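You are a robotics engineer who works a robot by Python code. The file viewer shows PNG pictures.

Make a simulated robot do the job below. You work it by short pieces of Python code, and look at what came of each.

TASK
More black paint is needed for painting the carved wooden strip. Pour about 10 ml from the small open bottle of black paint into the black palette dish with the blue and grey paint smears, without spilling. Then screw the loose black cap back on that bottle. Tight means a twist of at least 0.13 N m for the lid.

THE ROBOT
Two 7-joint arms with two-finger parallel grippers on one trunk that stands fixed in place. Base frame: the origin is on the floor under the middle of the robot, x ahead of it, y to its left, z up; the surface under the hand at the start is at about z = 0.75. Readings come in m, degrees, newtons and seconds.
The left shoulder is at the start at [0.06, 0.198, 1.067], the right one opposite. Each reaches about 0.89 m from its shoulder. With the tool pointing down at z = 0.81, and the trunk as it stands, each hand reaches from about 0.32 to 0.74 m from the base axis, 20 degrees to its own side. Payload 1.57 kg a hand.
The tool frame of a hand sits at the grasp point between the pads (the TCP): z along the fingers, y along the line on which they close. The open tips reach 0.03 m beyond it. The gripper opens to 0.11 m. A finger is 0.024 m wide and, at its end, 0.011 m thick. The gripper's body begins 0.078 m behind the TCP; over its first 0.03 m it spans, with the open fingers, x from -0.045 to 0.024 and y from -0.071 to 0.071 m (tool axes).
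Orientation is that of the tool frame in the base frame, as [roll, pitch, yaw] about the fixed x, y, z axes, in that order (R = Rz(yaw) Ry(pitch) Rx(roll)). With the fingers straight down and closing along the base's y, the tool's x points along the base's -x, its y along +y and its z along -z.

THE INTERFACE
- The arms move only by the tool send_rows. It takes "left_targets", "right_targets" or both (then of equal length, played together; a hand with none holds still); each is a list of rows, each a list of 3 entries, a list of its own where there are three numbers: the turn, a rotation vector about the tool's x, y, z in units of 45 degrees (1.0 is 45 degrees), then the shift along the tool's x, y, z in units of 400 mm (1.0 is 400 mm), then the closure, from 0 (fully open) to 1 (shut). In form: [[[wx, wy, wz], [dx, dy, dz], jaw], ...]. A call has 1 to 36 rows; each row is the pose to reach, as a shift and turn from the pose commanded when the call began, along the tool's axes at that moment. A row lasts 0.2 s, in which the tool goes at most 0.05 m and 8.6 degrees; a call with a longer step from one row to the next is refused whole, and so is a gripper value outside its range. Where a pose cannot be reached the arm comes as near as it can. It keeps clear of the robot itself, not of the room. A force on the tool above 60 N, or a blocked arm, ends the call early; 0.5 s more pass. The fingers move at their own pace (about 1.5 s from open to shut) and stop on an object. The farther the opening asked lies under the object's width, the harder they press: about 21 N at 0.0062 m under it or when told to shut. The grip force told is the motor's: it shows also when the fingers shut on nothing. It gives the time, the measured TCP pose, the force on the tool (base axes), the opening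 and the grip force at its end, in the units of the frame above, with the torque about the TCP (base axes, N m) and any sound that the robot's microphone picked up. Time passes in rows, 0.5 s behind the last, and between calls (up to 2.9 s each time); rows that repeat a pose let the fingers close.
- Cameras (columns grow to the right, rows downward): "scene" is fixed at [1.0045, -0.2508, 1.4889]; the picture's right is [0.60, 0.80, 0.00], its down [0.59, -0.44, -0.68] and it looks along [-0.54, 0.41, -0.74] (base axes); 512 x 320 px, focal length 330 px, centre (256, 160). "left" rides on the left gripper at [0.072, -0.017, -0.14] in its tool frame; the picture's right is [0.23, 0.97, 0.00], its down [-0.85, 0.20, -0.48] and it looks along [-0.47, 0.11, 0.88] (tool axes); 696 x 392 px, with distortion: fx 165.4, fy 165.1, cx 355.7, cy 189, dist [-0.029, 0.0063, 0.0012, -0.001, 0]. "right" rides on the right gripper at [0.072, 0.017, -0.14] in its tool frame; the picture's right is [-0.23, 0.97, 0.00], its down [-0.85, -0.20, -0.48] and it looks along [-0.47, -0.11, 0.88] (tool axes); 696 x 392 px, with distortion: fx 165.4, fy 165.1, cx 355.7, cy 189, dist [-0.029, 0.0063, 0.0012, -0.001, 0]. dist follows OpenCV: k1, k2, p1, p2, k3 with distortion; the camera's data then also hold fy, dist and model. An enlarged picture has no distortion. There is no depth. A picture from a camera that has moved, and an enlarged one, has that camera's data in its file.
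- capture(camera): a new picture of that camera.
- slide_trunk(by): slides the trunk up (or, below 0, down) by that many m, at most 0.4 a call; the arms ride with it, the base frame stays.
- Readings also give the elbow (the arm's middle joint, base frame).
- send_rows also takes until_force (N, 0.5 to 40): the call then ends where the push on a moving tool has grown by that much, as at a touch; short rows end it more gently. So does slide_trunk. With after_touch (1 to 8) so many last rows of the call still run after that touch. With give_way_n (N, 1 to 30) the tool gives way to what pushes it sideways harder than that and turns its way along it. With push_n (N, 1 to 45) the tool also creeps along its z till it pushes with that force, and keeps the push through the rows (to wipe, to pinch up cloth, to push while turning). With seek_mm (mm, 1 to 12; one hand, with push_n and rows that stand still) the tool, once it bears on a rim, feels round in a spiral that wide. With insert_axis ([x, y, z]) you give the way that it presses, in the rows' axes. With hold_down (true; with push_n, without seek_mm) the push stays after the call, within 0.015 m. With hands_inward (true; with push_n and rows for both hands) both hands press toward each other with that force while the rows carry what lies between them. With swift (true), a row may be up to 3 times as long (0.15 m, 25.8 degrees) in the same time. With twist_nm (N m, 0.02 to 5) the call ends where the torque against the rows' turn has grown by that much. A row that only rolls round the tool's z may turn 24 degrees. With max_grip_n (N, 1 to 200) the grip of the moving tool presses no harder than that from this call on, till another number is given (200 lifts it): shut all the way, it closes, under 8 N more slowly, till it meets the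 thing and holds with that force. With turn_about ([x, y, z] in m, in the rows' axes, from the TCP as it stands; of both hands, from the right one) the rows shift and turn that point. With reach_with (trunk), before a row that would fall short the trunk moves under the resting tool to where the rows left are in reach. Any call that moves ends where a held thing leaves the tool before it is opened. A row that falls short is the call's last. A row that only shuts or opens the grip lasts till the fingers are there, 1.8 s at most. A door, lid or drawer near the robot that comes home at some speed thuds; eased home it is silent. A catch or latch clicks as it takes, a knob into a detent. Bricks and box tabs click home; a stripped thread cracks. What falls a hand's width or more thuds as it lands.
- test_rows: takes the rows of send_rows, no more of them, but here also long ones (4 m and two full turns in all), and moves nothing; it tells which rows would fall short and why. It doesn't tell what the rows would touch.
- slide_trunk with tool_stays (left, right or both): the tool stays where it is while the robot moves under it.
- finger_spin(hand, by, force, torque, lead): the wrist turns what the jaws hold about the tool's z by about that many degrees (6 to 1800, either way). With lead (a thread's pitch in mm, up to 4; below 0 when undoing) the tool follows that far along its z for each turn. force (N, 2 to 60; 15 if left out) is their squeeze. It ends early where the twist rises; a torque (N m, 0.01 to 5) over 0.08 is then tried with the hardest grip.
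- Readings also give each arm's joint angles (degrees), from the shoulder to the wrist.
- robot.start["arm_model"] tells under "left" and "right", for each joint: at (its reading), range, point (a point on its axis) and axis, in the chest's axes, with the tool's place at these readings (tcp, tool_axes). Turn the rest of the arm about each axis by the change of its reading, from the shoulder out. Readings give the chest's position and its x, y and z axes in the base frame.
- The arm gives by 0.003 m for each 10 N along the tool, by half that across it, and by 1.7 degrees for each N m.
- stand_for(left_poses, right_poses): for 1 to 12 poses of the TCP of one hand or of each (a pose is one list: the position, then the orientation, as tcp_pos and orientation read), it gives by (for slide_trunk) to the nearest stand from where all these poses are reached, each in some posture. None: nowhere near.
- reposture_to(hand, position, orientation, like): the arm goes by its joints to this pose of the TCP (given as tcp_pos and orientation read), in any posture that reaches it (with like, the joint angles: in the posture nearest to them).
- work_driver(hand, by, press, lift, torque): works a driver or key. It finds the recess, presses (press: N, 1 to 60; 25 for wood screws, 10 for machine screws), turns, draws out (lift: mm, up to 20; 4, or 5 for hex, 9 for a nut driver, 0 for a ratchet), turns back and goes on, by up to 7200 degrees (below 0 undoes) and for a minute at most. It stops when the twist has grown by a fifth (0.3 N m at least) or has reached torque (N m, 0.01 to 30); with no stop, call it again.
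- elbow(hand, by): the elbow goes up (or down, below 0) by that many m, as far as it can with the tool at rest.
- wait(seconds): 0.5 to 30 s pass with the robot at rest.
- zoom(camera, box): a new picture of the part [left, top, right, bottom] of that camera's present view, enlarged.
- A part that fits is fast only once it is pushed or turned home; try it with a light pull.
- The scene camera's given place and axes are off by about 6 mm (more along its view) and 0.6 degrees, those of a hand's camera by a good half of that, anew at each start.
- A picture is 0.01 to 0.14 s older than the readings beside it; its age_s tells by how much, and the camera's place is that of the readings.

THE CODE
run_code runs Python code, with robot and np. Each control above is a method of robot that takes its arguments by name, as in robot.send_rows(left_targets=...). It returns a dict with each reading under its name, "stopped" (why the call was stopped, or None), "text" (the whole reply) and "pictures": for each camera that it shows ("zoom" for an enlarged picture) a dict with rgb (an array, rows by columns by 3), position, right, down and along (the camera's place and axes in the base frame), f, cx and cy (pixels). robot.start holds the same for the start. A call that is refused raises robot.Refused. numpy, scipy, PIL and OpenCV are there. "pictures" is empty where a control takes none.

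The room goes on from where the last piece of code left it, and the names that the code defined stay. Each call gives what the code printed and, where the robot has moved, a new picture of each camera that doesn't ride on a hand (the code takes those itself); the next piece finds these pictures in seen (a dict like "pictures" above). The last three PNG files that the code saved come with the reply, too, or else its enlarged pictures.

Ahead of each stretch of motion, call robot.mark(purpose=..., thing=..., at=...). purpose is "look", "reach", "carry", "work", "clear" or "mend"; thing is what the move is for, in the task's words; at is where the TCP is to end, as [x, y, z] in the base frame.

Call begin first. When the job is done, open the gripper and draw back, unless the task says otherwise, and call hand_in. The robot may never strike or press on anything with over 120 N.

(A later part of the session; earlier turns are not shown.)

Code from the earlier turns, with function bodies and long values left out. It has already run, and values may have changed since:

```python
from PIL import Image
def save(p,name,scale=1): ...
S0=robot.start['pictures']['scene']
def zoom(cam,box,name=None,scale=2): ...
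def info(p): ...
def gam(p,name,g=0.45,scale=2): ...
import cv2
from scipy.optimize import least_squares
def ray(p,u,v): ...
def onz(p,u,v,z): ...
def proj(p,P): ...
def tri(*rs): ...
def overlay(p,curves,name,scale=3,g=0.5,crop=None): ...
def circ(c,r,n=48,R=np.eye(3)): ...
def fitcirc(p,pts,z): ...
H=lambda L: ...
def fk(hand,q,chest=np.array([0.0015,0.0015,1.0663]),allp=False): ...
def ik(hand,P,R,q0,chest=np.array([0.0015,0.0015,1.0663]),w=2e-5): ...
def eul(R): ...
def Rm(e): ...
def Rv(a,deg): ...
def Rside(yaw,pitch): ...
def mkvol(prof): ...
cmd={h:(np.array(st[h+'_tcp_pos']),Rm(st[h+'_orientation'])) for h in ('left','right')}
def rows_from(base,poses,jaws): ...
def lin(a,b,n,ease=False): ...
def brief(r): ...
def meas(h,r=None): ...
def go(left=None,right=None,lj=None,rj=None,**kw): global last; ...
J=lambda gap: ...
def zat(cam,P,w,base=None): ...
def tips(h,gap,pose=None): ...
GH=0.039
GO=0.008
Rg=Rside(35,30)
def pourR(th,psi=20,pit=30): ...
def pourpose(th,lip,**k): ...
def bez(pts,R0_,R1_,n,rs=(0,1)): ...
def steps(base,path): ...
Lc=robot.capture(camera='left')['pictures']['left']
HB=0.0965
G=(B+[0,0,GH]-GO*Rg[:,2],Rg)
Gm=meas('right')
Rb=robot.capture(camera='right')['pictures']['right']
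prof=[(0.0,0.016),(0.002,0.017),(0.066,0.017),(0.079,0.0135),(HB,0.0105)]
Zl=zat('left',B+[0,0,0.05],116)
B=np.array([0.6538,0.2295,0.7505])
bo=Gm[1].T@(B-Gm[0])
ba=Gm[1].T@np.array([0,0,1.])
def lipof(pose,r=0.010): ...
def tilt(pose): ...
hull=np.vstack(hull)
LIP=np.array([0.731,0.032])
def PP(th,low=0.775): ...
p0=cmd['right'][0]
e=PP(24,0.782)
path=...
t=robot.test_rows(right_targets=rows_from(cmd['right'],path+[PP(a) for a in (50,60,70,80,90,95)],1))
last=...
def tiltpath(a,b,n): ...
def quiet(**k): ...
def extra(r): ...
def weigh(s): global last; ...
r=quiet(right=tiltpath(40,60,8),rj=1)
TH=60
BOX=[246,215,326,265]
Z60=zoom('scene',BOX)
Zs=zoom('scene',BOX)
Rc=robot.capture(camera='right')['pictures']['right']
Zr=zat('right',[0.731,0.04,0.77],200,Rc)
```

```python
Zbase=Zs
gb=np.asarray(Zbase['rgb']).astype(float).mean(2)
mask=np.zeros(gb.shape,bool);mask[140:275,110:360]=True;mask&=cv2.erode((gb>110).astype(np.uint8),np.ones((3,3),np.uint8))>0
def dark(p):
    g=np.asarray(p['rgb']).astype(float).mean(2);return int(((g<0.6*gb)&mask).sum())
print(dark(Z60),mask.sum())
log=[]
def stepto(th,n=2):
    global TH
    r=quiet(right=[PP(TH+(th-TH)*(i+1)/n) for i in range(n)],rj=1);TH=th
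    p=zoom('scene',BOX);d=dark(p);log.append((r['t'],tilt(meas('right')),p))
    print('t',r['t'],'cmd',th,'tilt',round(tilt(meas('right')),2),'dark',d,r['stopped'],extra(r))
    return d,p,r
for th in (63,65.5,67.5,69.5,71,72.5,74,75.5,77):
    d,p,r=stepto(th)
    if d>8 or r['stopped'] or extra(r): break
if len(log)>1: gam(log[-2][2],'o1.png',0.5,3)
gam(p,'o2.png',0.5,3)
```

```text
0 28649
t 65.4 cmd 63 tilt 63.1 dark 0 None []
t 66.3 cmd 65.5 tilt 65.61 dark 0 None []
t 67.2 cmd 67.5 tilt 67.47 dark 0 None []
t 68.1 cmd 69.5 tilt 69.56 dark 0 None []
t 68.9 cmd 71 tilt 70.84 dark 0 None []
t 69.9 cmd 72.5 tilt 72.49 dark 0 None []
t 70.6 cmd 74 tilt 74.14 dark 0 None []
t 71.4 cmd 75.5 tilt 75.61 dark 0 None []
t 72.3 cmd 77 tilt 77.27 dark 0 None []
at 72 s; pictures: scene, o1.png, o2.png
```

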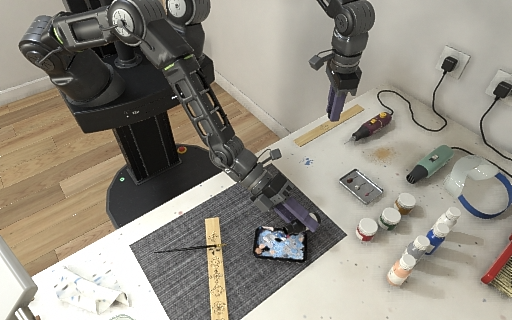

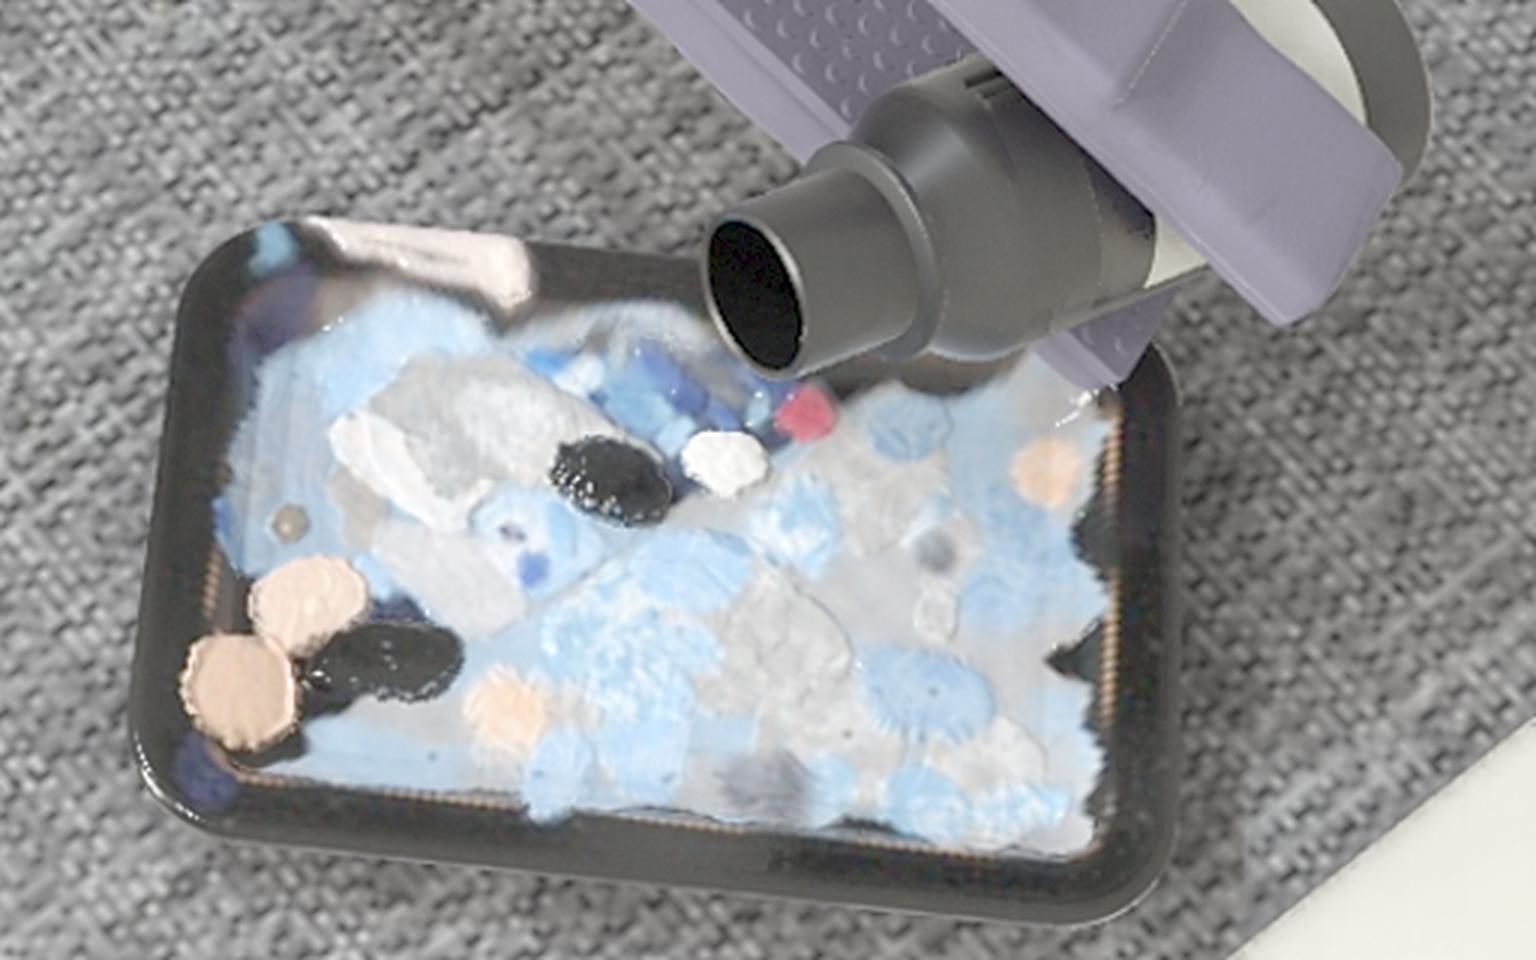

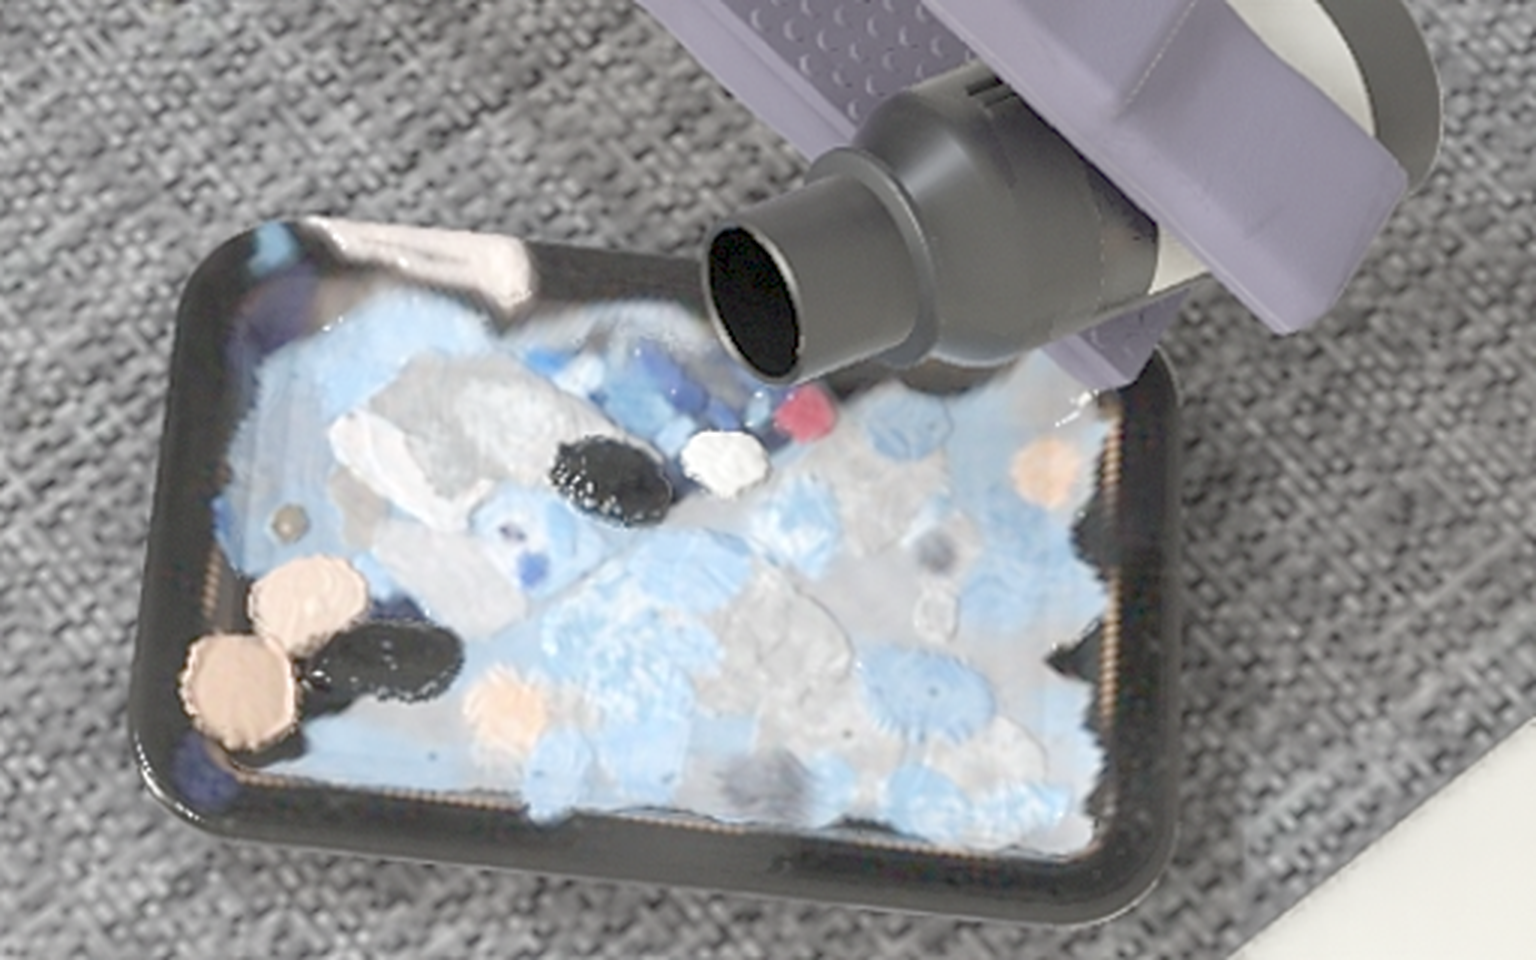

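```python
p=zoom('scene',BOX);print(dark(p));gam(p,'o1.png',0.5,3)
Zm=zat('scene',lipof(meas('right'))+[0,0,0.005],32);gam(Zm,'o2.png',0.35,2)
Rc=robot.capture(camera='right');print(Rc['text'][:200]);Rc=Rc['pictures']['right']
Zr=zat('right',[0.731,0.04,0.77],200,Rc);gam(Zr,'o3.png',0.6)
```

```text
0
taken
at 76 s; pictures: o1.png, o2.png, o3.png
```

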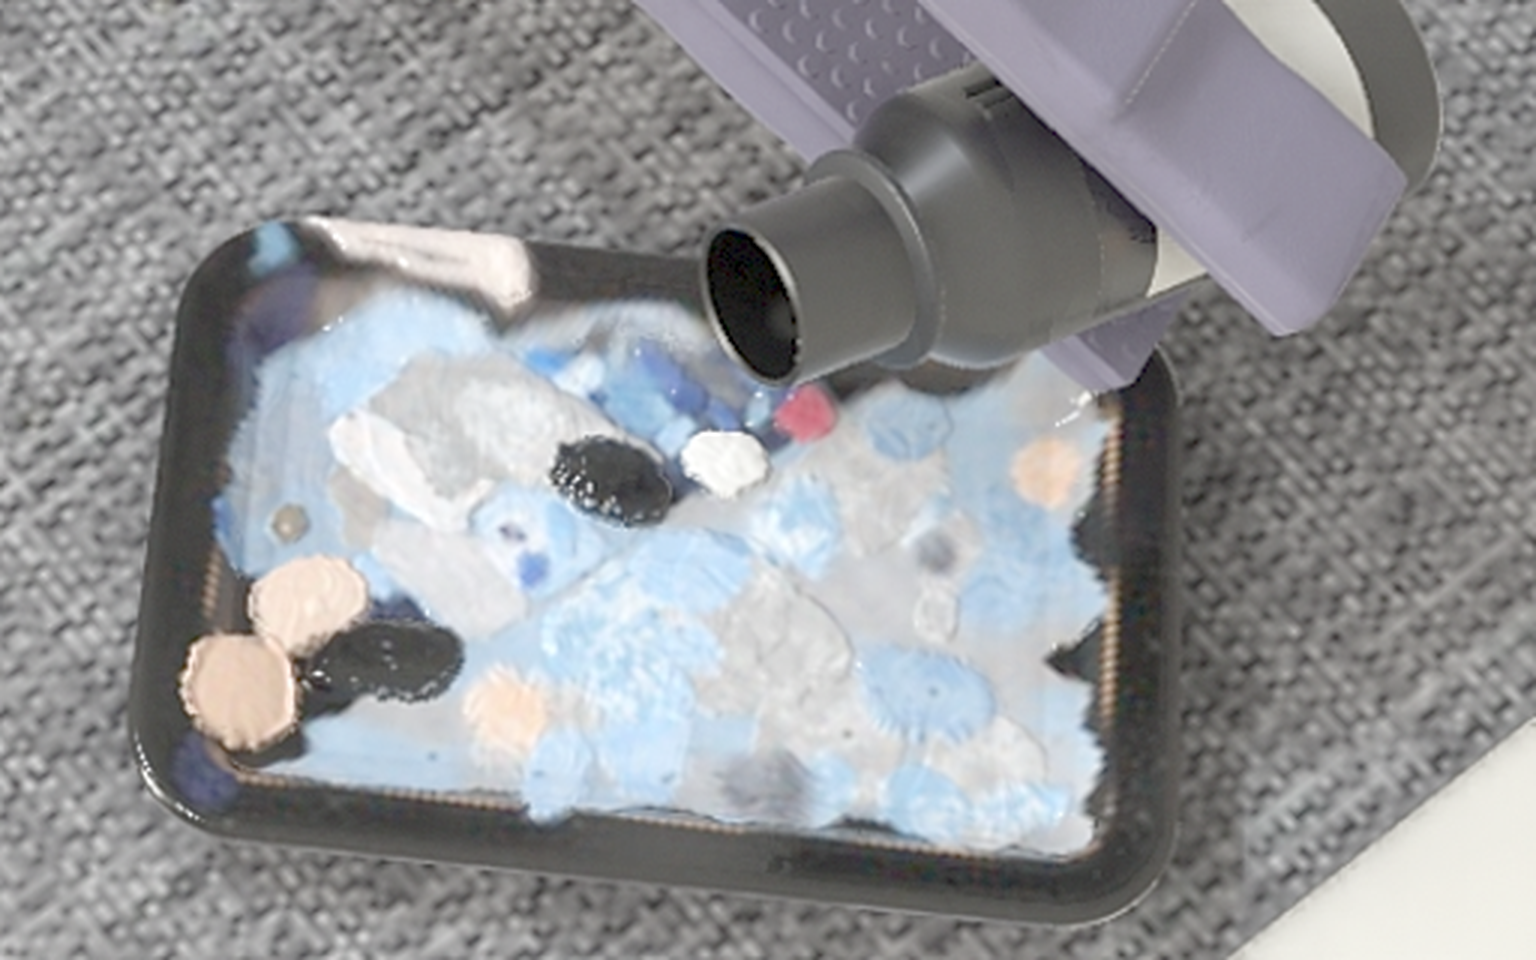

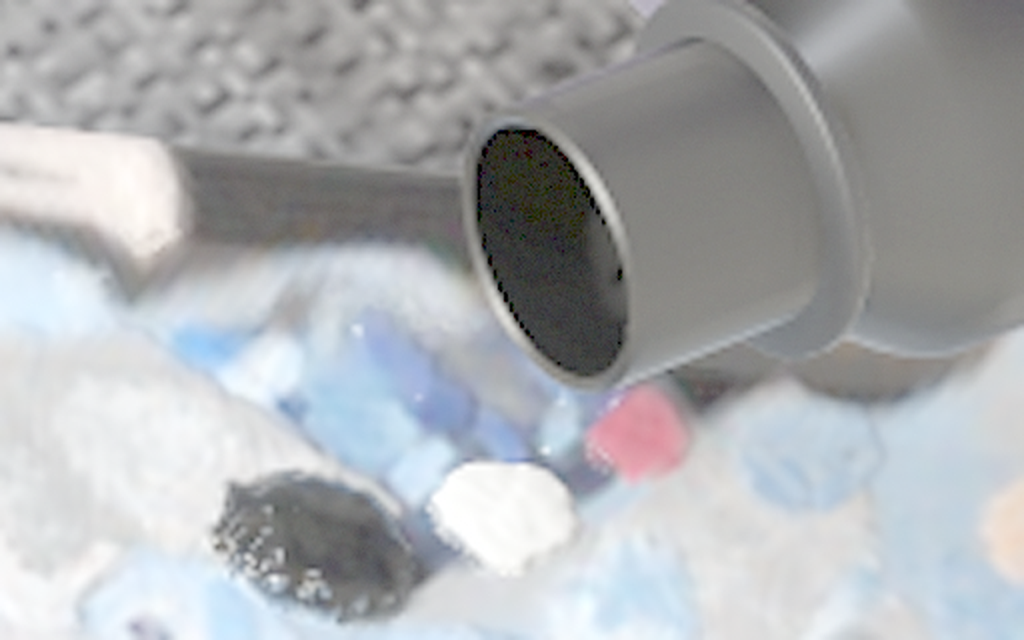

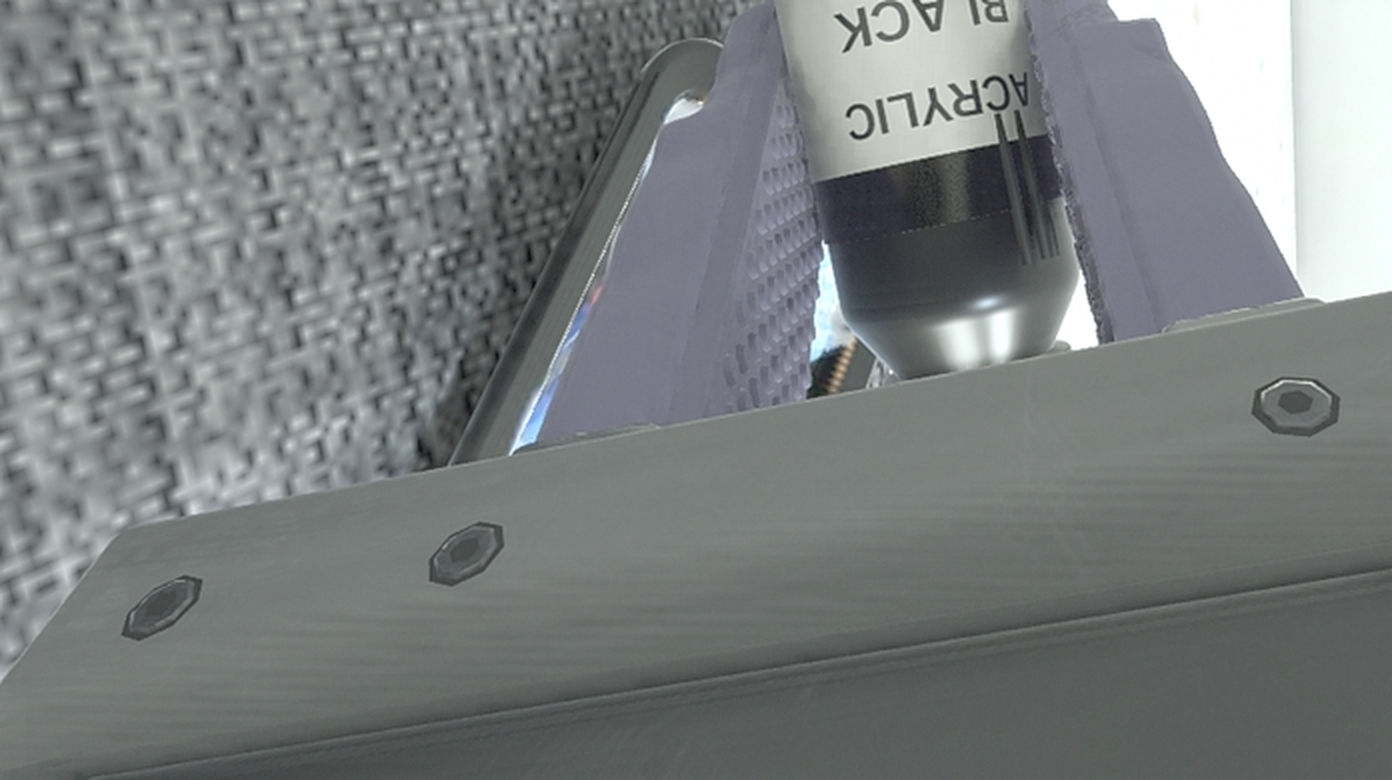

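```python
MB=None
u,v=proj(S0,lipof(meas('right'))+[0,0,-0.012])[0];MB=[int(u-20),int(v-12),int(u+20),int(v+13)]
ims=[];Ws=[]
for i in range(4):
    Ws.append((4,weigh(4)));p=zoom('scene',BOX);d=dark(p);print('dark',d);log.append((last['t'],tilt(meas('right')),p))
    ims.append(zoom('scene',MB))
    if d>8: break
def sheet(ps,name,g=0.4,cols=2,scale=1.5):
    A=[((np.asarray(p['rgb'])/255.)**g*255).astype(np.uint8) for p in ps]
    while len(A)%cols: A.append(A[0]*0)
    a=np.vstack([np.hstack(A[i:i+cols]) for i in range(0,len(A),cols)])
    im=Image.fromarray(a);im.resize((int(im.width*scale),int(im.height*scale)),Image.LANCZOS).save(name)
sheet(ims,'o1.png');gam(p,'o2.png',0.5,2)
```

```text
t 83.4 wait 4 R [-0.01, -0.02, -0.59] L [-0.12, -0.05, -0.03] tilt 77.18 lip [0.732  0.0325 0.8131] []
dark 0
t 87.5 wait 4 R [-0.09, -0.17, -0.57] L [-0.06, 0.03, 0.06] tilt 77.18 lip [0.732  0.0325 0.8131] []
dark 0
t 91.7 wait 4 R [0.07, -0.04, -0.35] L [0.0, -0.02, -0.01] tilt 77.18 lip [0.732  0.0325 0.8131] []
dark 0
t 95.8 wait 4 R [0.02, -0.06, -0.64] L [0.08, -0.05, 0.09] tilt 77.18 lip [0.732  0.0325 0.813 ] []
dark 0
at 96 s; pictures: scene, o1.png, o2.png
```

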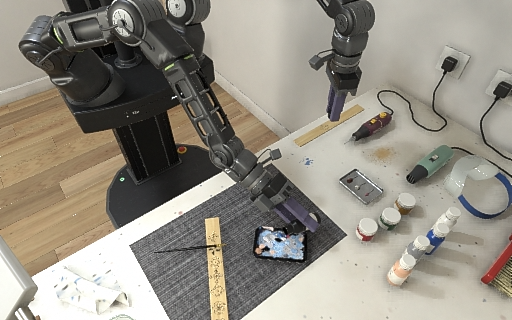

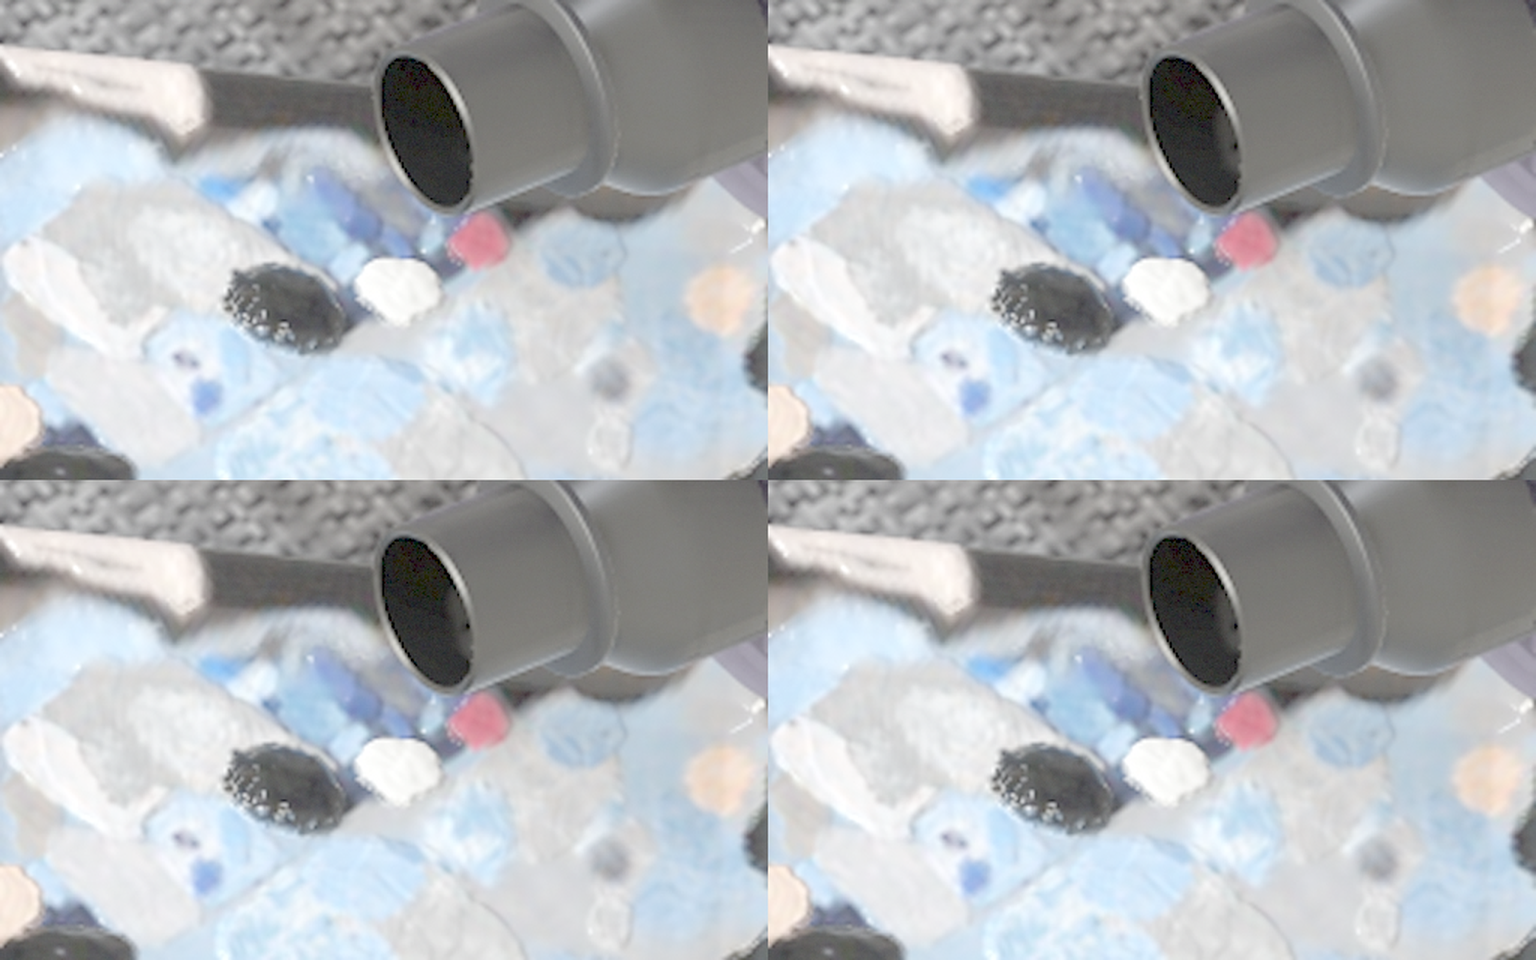

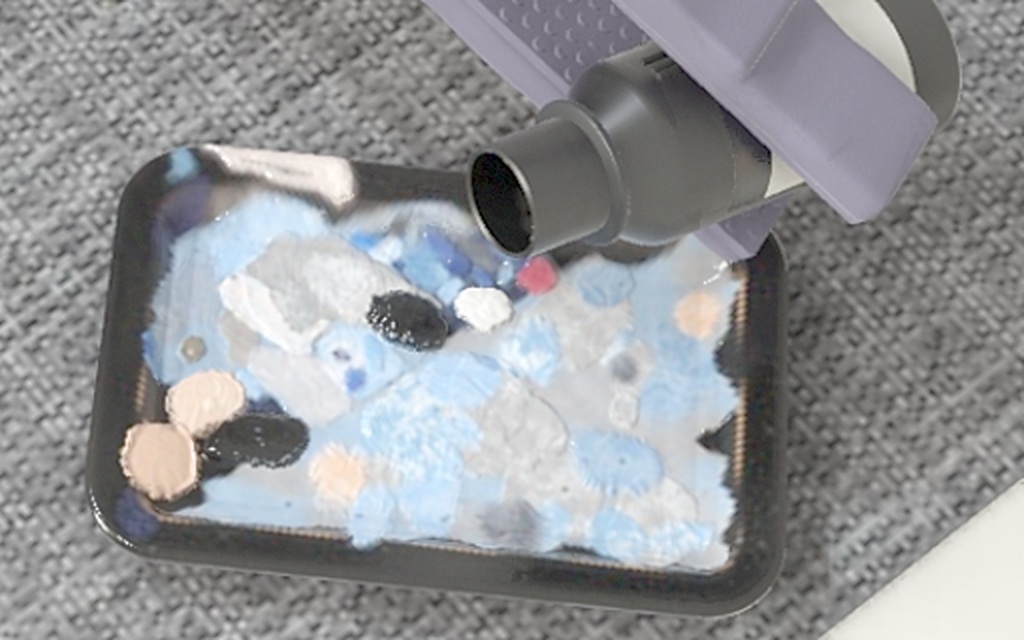

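```python
ims=[]
for th in (78,79,80,81,82,83):
    d,p,r=stepto(th,5);ims.append(zoom('scene',MB))
    if d>8 or r['stopped'] or extra(r): break
sheet(ims,'o1.png');gam(p,'o2.png',0.5,3)
```

```text
t 100.0 cmd 78 tilt 77.85 dark 0 None []
t 101.7 cmd 79 tilt 78.97 dark 0 None []
t 103.2 cmd 80 tilt 80.09 dark 0 None []
t 104.4 cmd 81 tilt 81.04 dark 0 None []
t 105.9 cmd 82 tilt 81.85 dark 19 None []
at 106 s; pictures: scene, o1.png, o2.png
```

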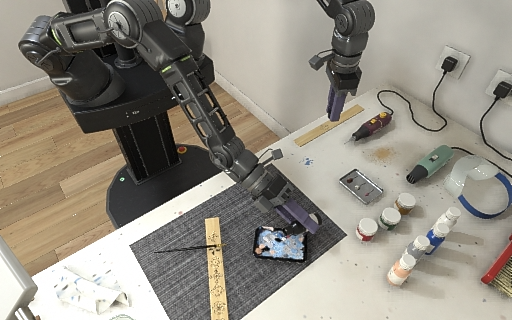

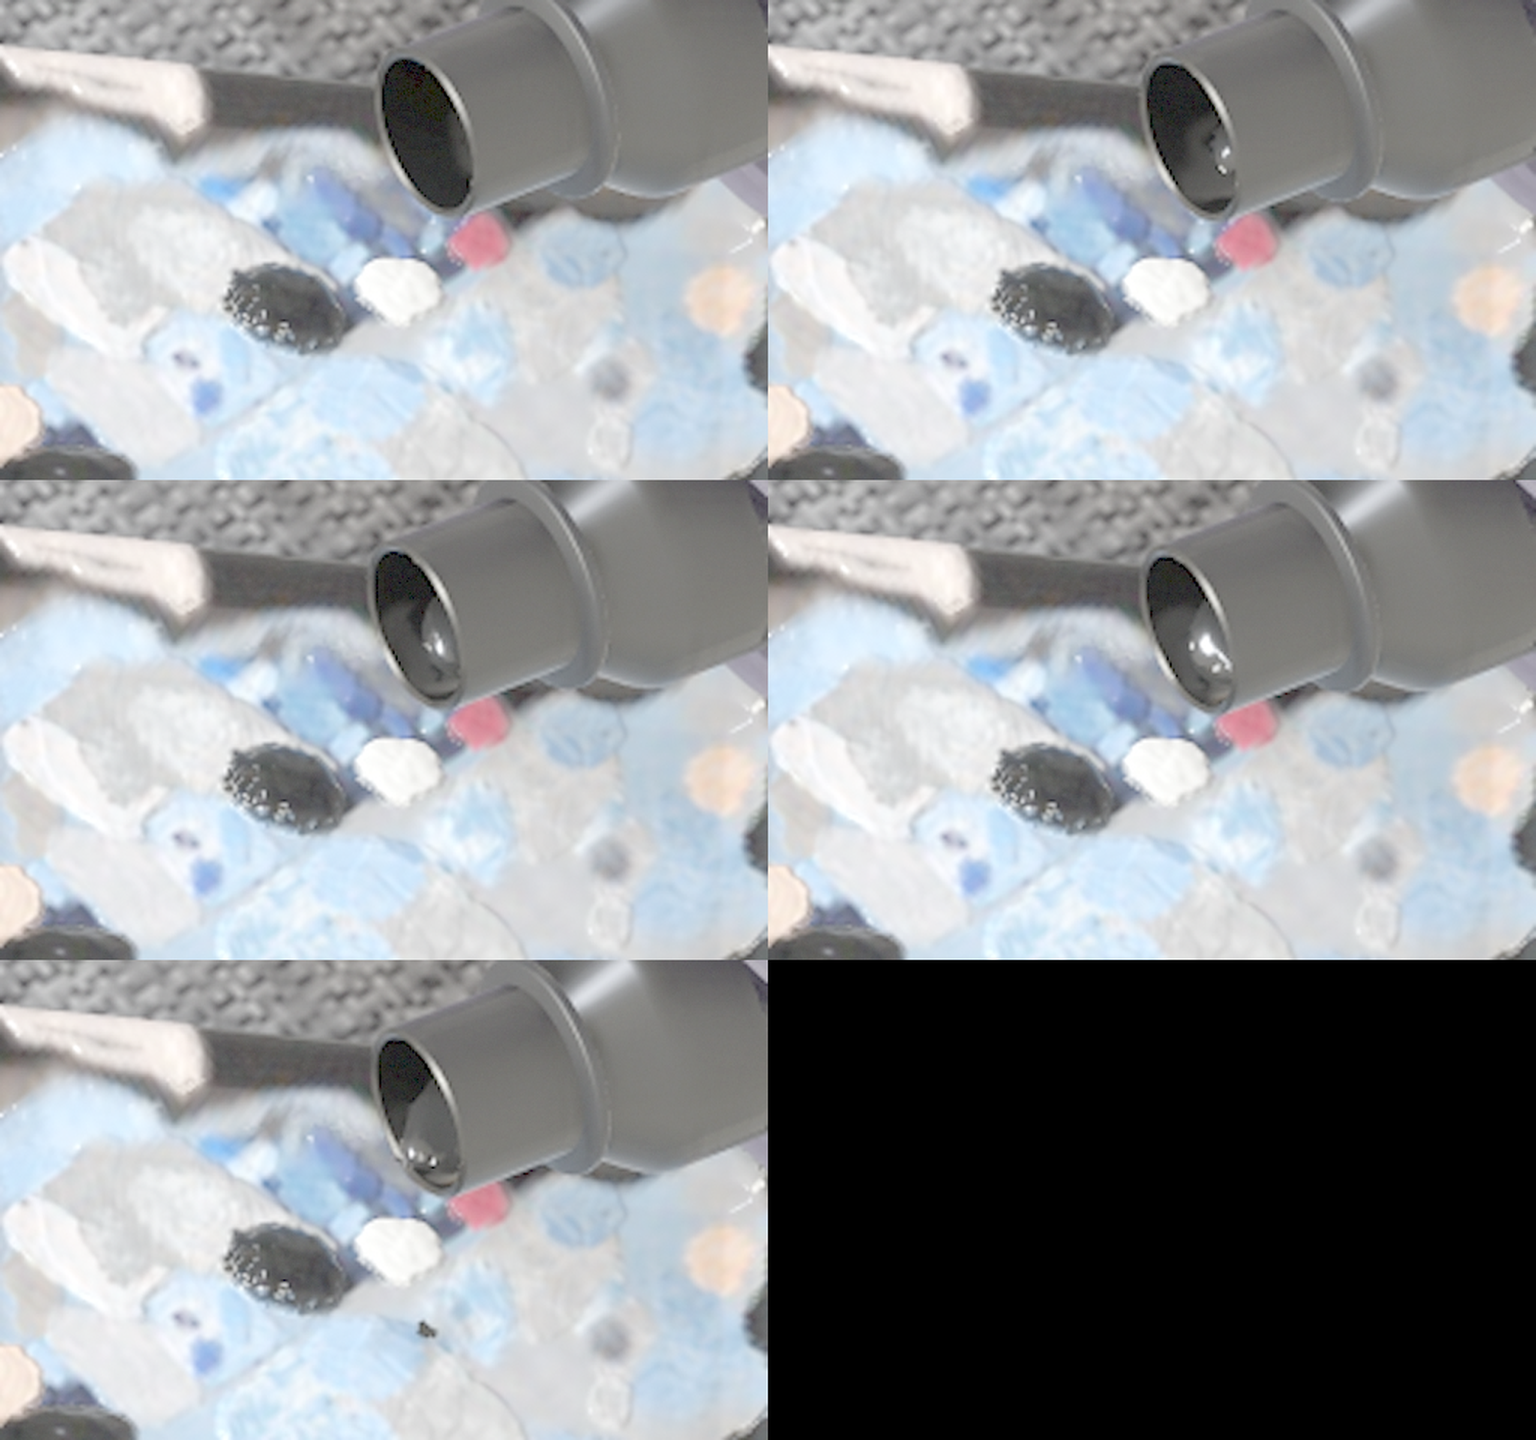

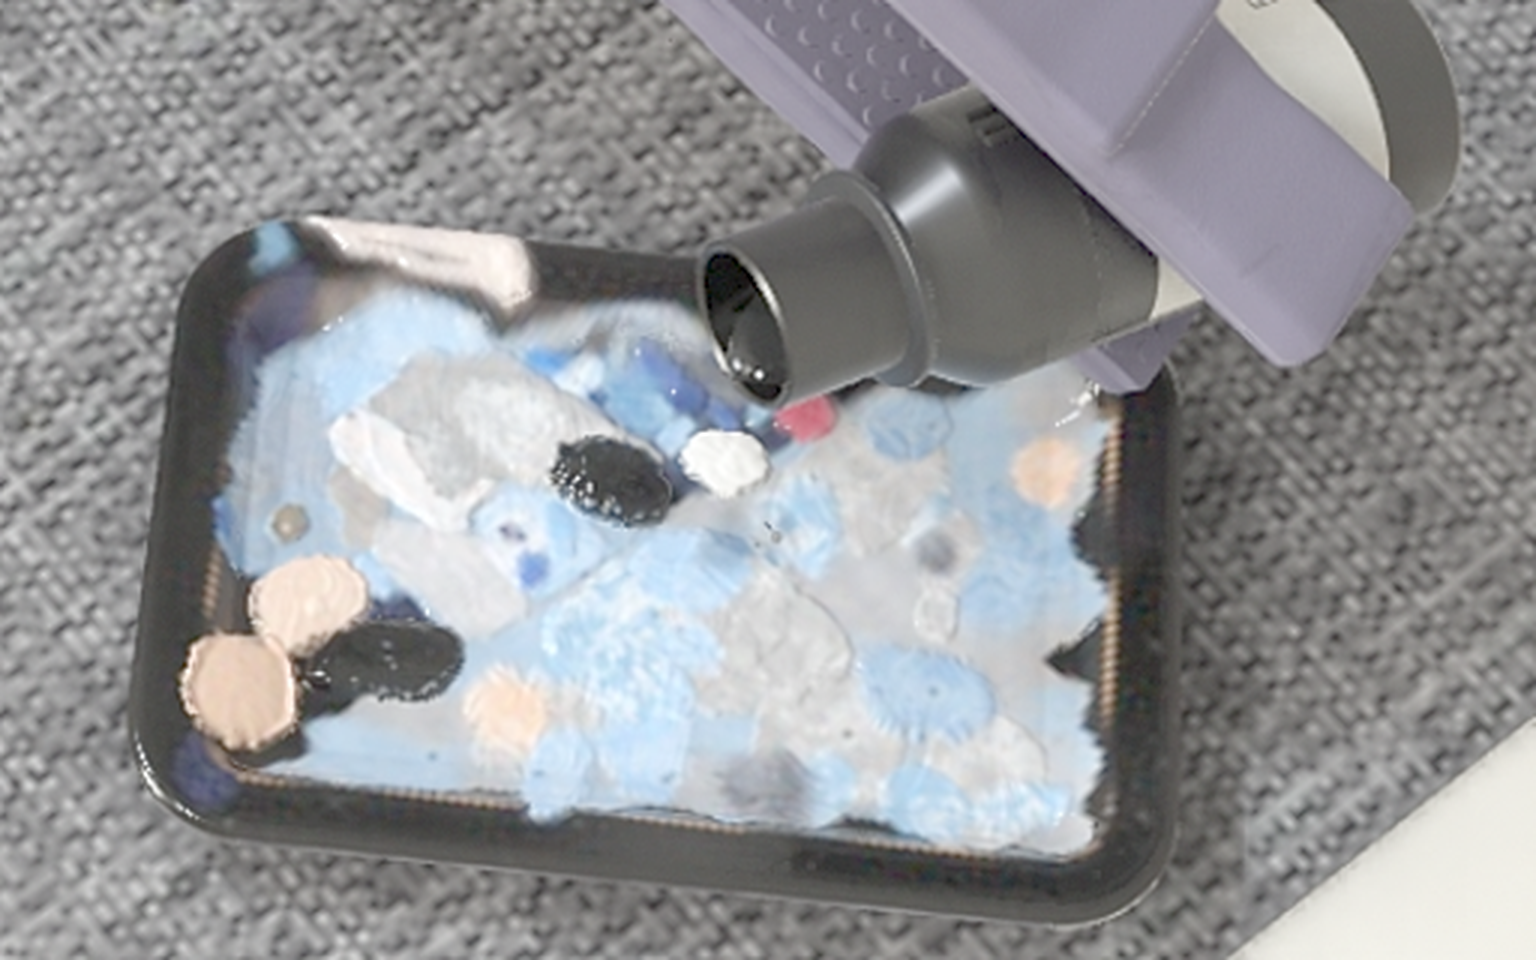

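```python
print('drop at',onz(Zbase,772/3,533/3,0.7587),'lip',lipof(meas('right')),proj(Zbase,lipof(meas('right')))*3,proj(Zbase,[*lipof(meas('right'))[:2],0.7587])*3)
ims=[]
for i in range(4):
    ims.append(zoom('scene',MB))
p=zoom('scene',BOX);print(dark(p))
sheet(ims,'o1.png');gam(p,'o2.png',0.5,3)
V1=mkvol([(1.5,16),(66,16),(77.5,9.5),(96.5,9.5)])
for th in range(76,94):print(th,[round(V1(th,h),1) for h in (0,1,2,3,4,5)])
```

```text
drop at [0.7315 0.0454 0.7587] lip [0.7314 0.032  0.8103] [[714.7761 381.5157]] [[689.9259 589.9328]]
1651
76 [40.2, 42.6, 44.8, 47.0, 49.1, 51.1]
77 [38.0, 40.4, 42.8, 45.2, 47.4, 49.6]
78 [35.7, 38.2, 40.7, 43.1, 45.5, 47.8]
79 [33.3, 35.8, 38.4, 40.9, 43.4, 45.8]
80 [30.9, 33.5, 36.0, 38.6, 41.1, 43.7]
81 [28.5, 31.0, 33.6, 36.2, 38.8, 41.4]
82 [26.1, 28.6, 31.2, 33.8, 36.4, 39.1]
83 [23.7, 26.2, 28.7, 31.4, 34.0, 36.7]
84 [21.3, 23.7, 26.3, 28.9, 31.6, 34.2]
85 [18.9, 21.3, 23.9, 26.5, 29.1, 31.8]
86 [16.6, 19.0, 21.4, 24.0, 26.6, 29.3]
87 [14.3, 16.6, 19.1, 21.6, 24.2, 26.8]
88 [12.1, 14.4, 16.7, 19.2, 21.8, 24.4]
89 [10.0, 12.2, 14.5, 16.9, 19.4, 22.0]
90 [8.1, 10.1, 12.3, 14.6, 17.1, 19.6]
91 [6.2, 8.1, 10.2, 12.5, 14.8, 17.3]
92 [4.6, 6.3, 8.2, 10.4, 12.7, 15.1]
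93 [3.1, 4.6, 6.4, 8.4, 10.6, 12.9]
at 109 s; pictures: o1.png, o2.png
```

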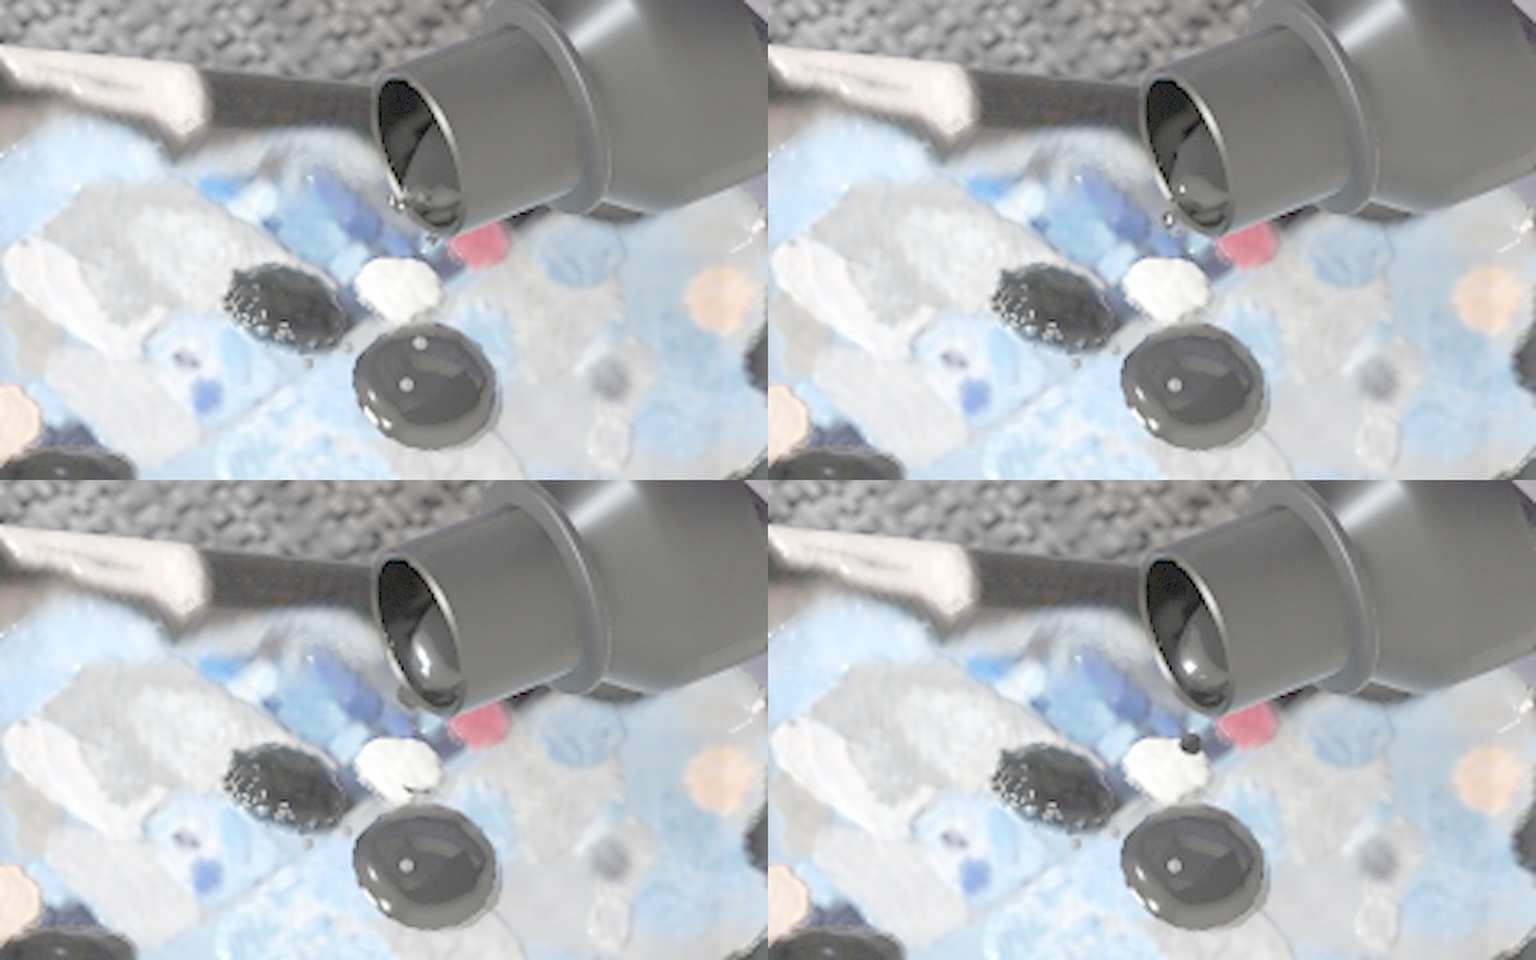

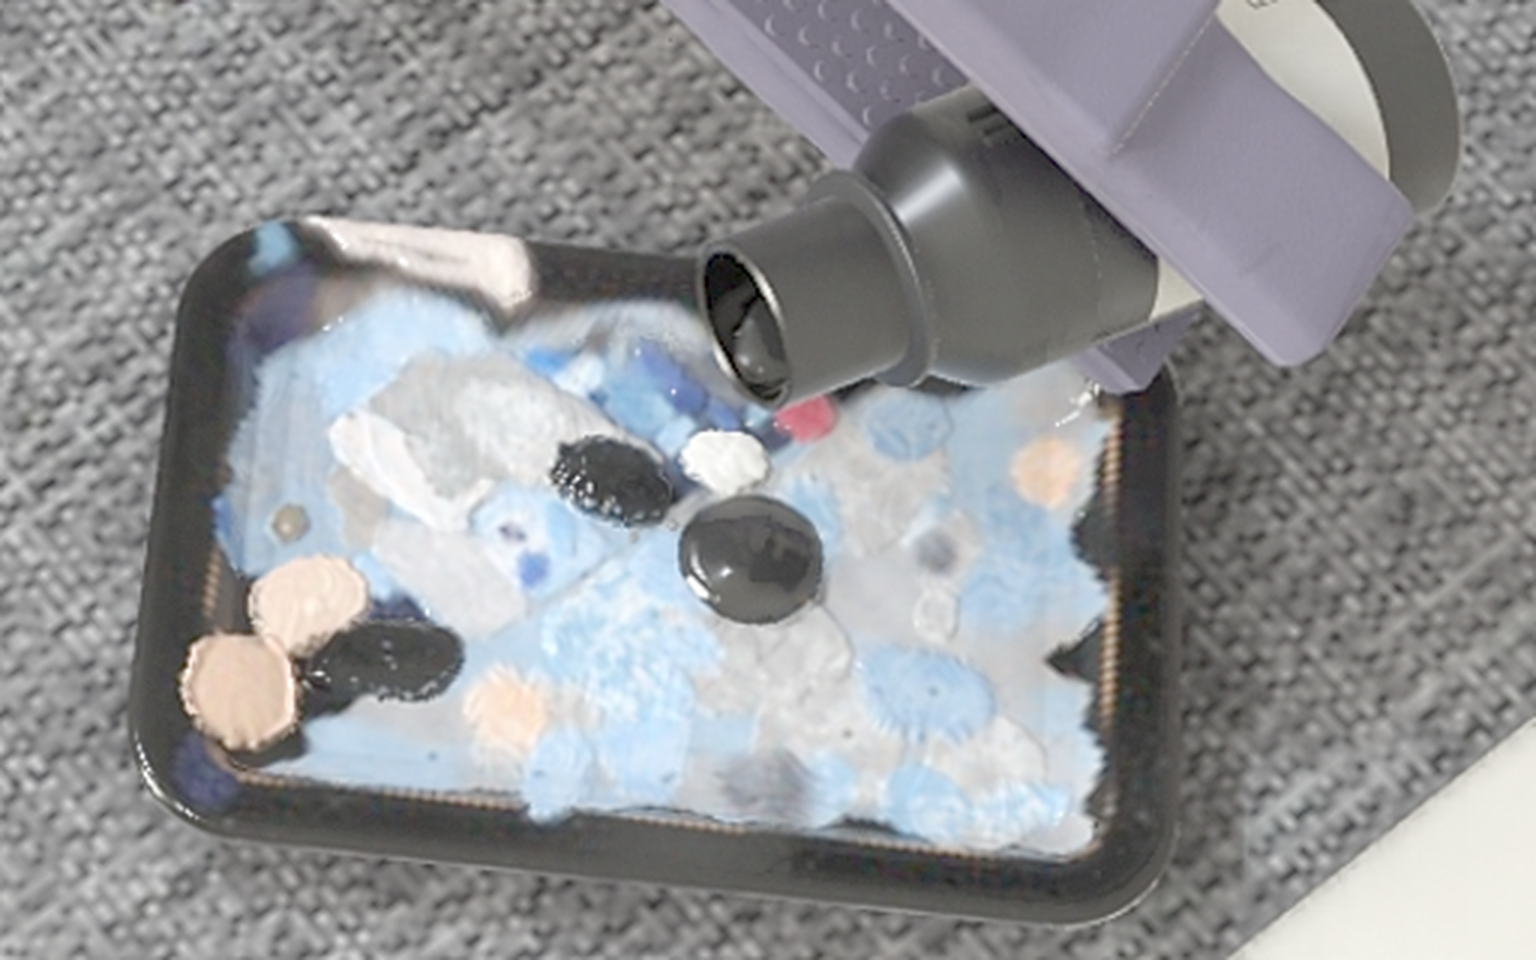

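```python
bright=cv2.erode((gb>100).astype(np.uint8),np.ones((5,5),np.uint8))>0
PC=[onz(Zbase,750/3,560/3,0.759)[:2]]
def puddle(p):
    g=cv2.GaussianBlur(np.asarray(p['rgb']).astype(np.float32).mean(2),(0,0),0.6)
    from scipy.ndimage import map_coordinates as mc
    pts=[];rr=np.arange(0.003,0.06,0.0001)
    for a in np.radians(np.arange(0,360,4)):
        P=np.c_[PC[0][0]+rr*np.cos(a),PC[0][1]+rr*np.sin(a),0*rr+0.759];uv=proj(p,P)
        v=mc(g,[uv[:,1],uv[:,0]],order=1);b=mc(gb,[uv[:,1],uv[:,0]],order=1);ok=mc(bright.astype(float),[uv[:,1],uv[:,0]],order=0)
        same=(v>0.6*b)&(b>20);run=np.convolve(same,np.ones(18),'full')[17:]==18
        i=np.argmax(run)
        if run[i] and ok[i] and ok[max(i-5,0)]: pts.append(P[i,:2])
    pts=np.array(pts)
    f=least_squares(lambda q:np.hypot(*(pts-q[:2]).T)-q[2],[*PC[0],0.015],loss='cauchy',f_scale=0.0004)
    PC[0]=f.x[:2];return f.x,len(pts)
PL=[]
def track():
    p=zoom('scene',BOX);x,n=puddle(p);PL.append((last['t'],tilt(meas('right')),x,p))
    print('   t',last['t'],'tilt %.2f'%PL[-1][1],'centre',x[:2],'r %.2f area %.0f'%(x[2]*1e3,np.pi*x[2]**2*1e6),n);return p
print(puddle(p));track()
r=quiet(right=[PP(TH+(83.5-TH)*(i+1)/4) for i in range(4)],rj=1);TH=83.5
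ims=[track()]
for s in (1,1,2,2,3):
    Ws.append((s,weigh(s)));ims.append(track())
sheet(ims,'o1.png',0.5)
```

```text
(array([0.7326, 0.041 , 0.0093]), 90)
   t 105.9 tilt 81.85 centre [0.7331 0.0419] r 12.42 area 485 78
   t 113.5 tilt 83.52 centre [0.7326 0.0417] r 13.27 area 553 78
t 114.6 wait 1 R [-0.1, -0.22, -0.12] L [-0.07, 0.07, 0.11] tilt 83.52 lip [0.7317 0.0332 0.8089] []
   t 114.6 tilt 83.52 centre [0.7329 0.042 ] r 15.80 area 784 73
t 115.7 wait 1 R [0.06, -0.06, -0.44] L [0.01, -0.01, -0.05] tilt 83.52 lip [0.7317 0.0332 0.809 ] []
   t 115.7 tilt 83.52 centre [0.7328 0.0421] r 17.10 area 918 69
t 117.8 wait 2 R [-0.02, -0.12, -0.54] L [-0.02, 0.08, 0.01] tilt 83.52 lip [0.7317 0.0332 0.809 ] []
   t 117.8 tilt 83.52 centre [0.7326 0.0418] r 18.82 area 1113 67
t 119.9 wait 2 R [-0.19, 0.0, -0.39] L [0.32, 0.01, -0.07] tilt 83.52 lip [0.7317 0.0332 0.8089] []
   t 119.9 tilt 83.52 centre [0.7329 0.042 ] r 20.18 area 1280 65
t 123.0 wait 3 R [-0.02, -0.02, -0.63] L [0.08, -0.03, -0.07] tilt 83.52 lip [0.7317 0.0332 0.809 ] []
   t 123.0 tilt 83.52 centre [0.7328 0.0418] r 21.38 area 1437 64
at 123 s; pictures: scene, o1.png
```

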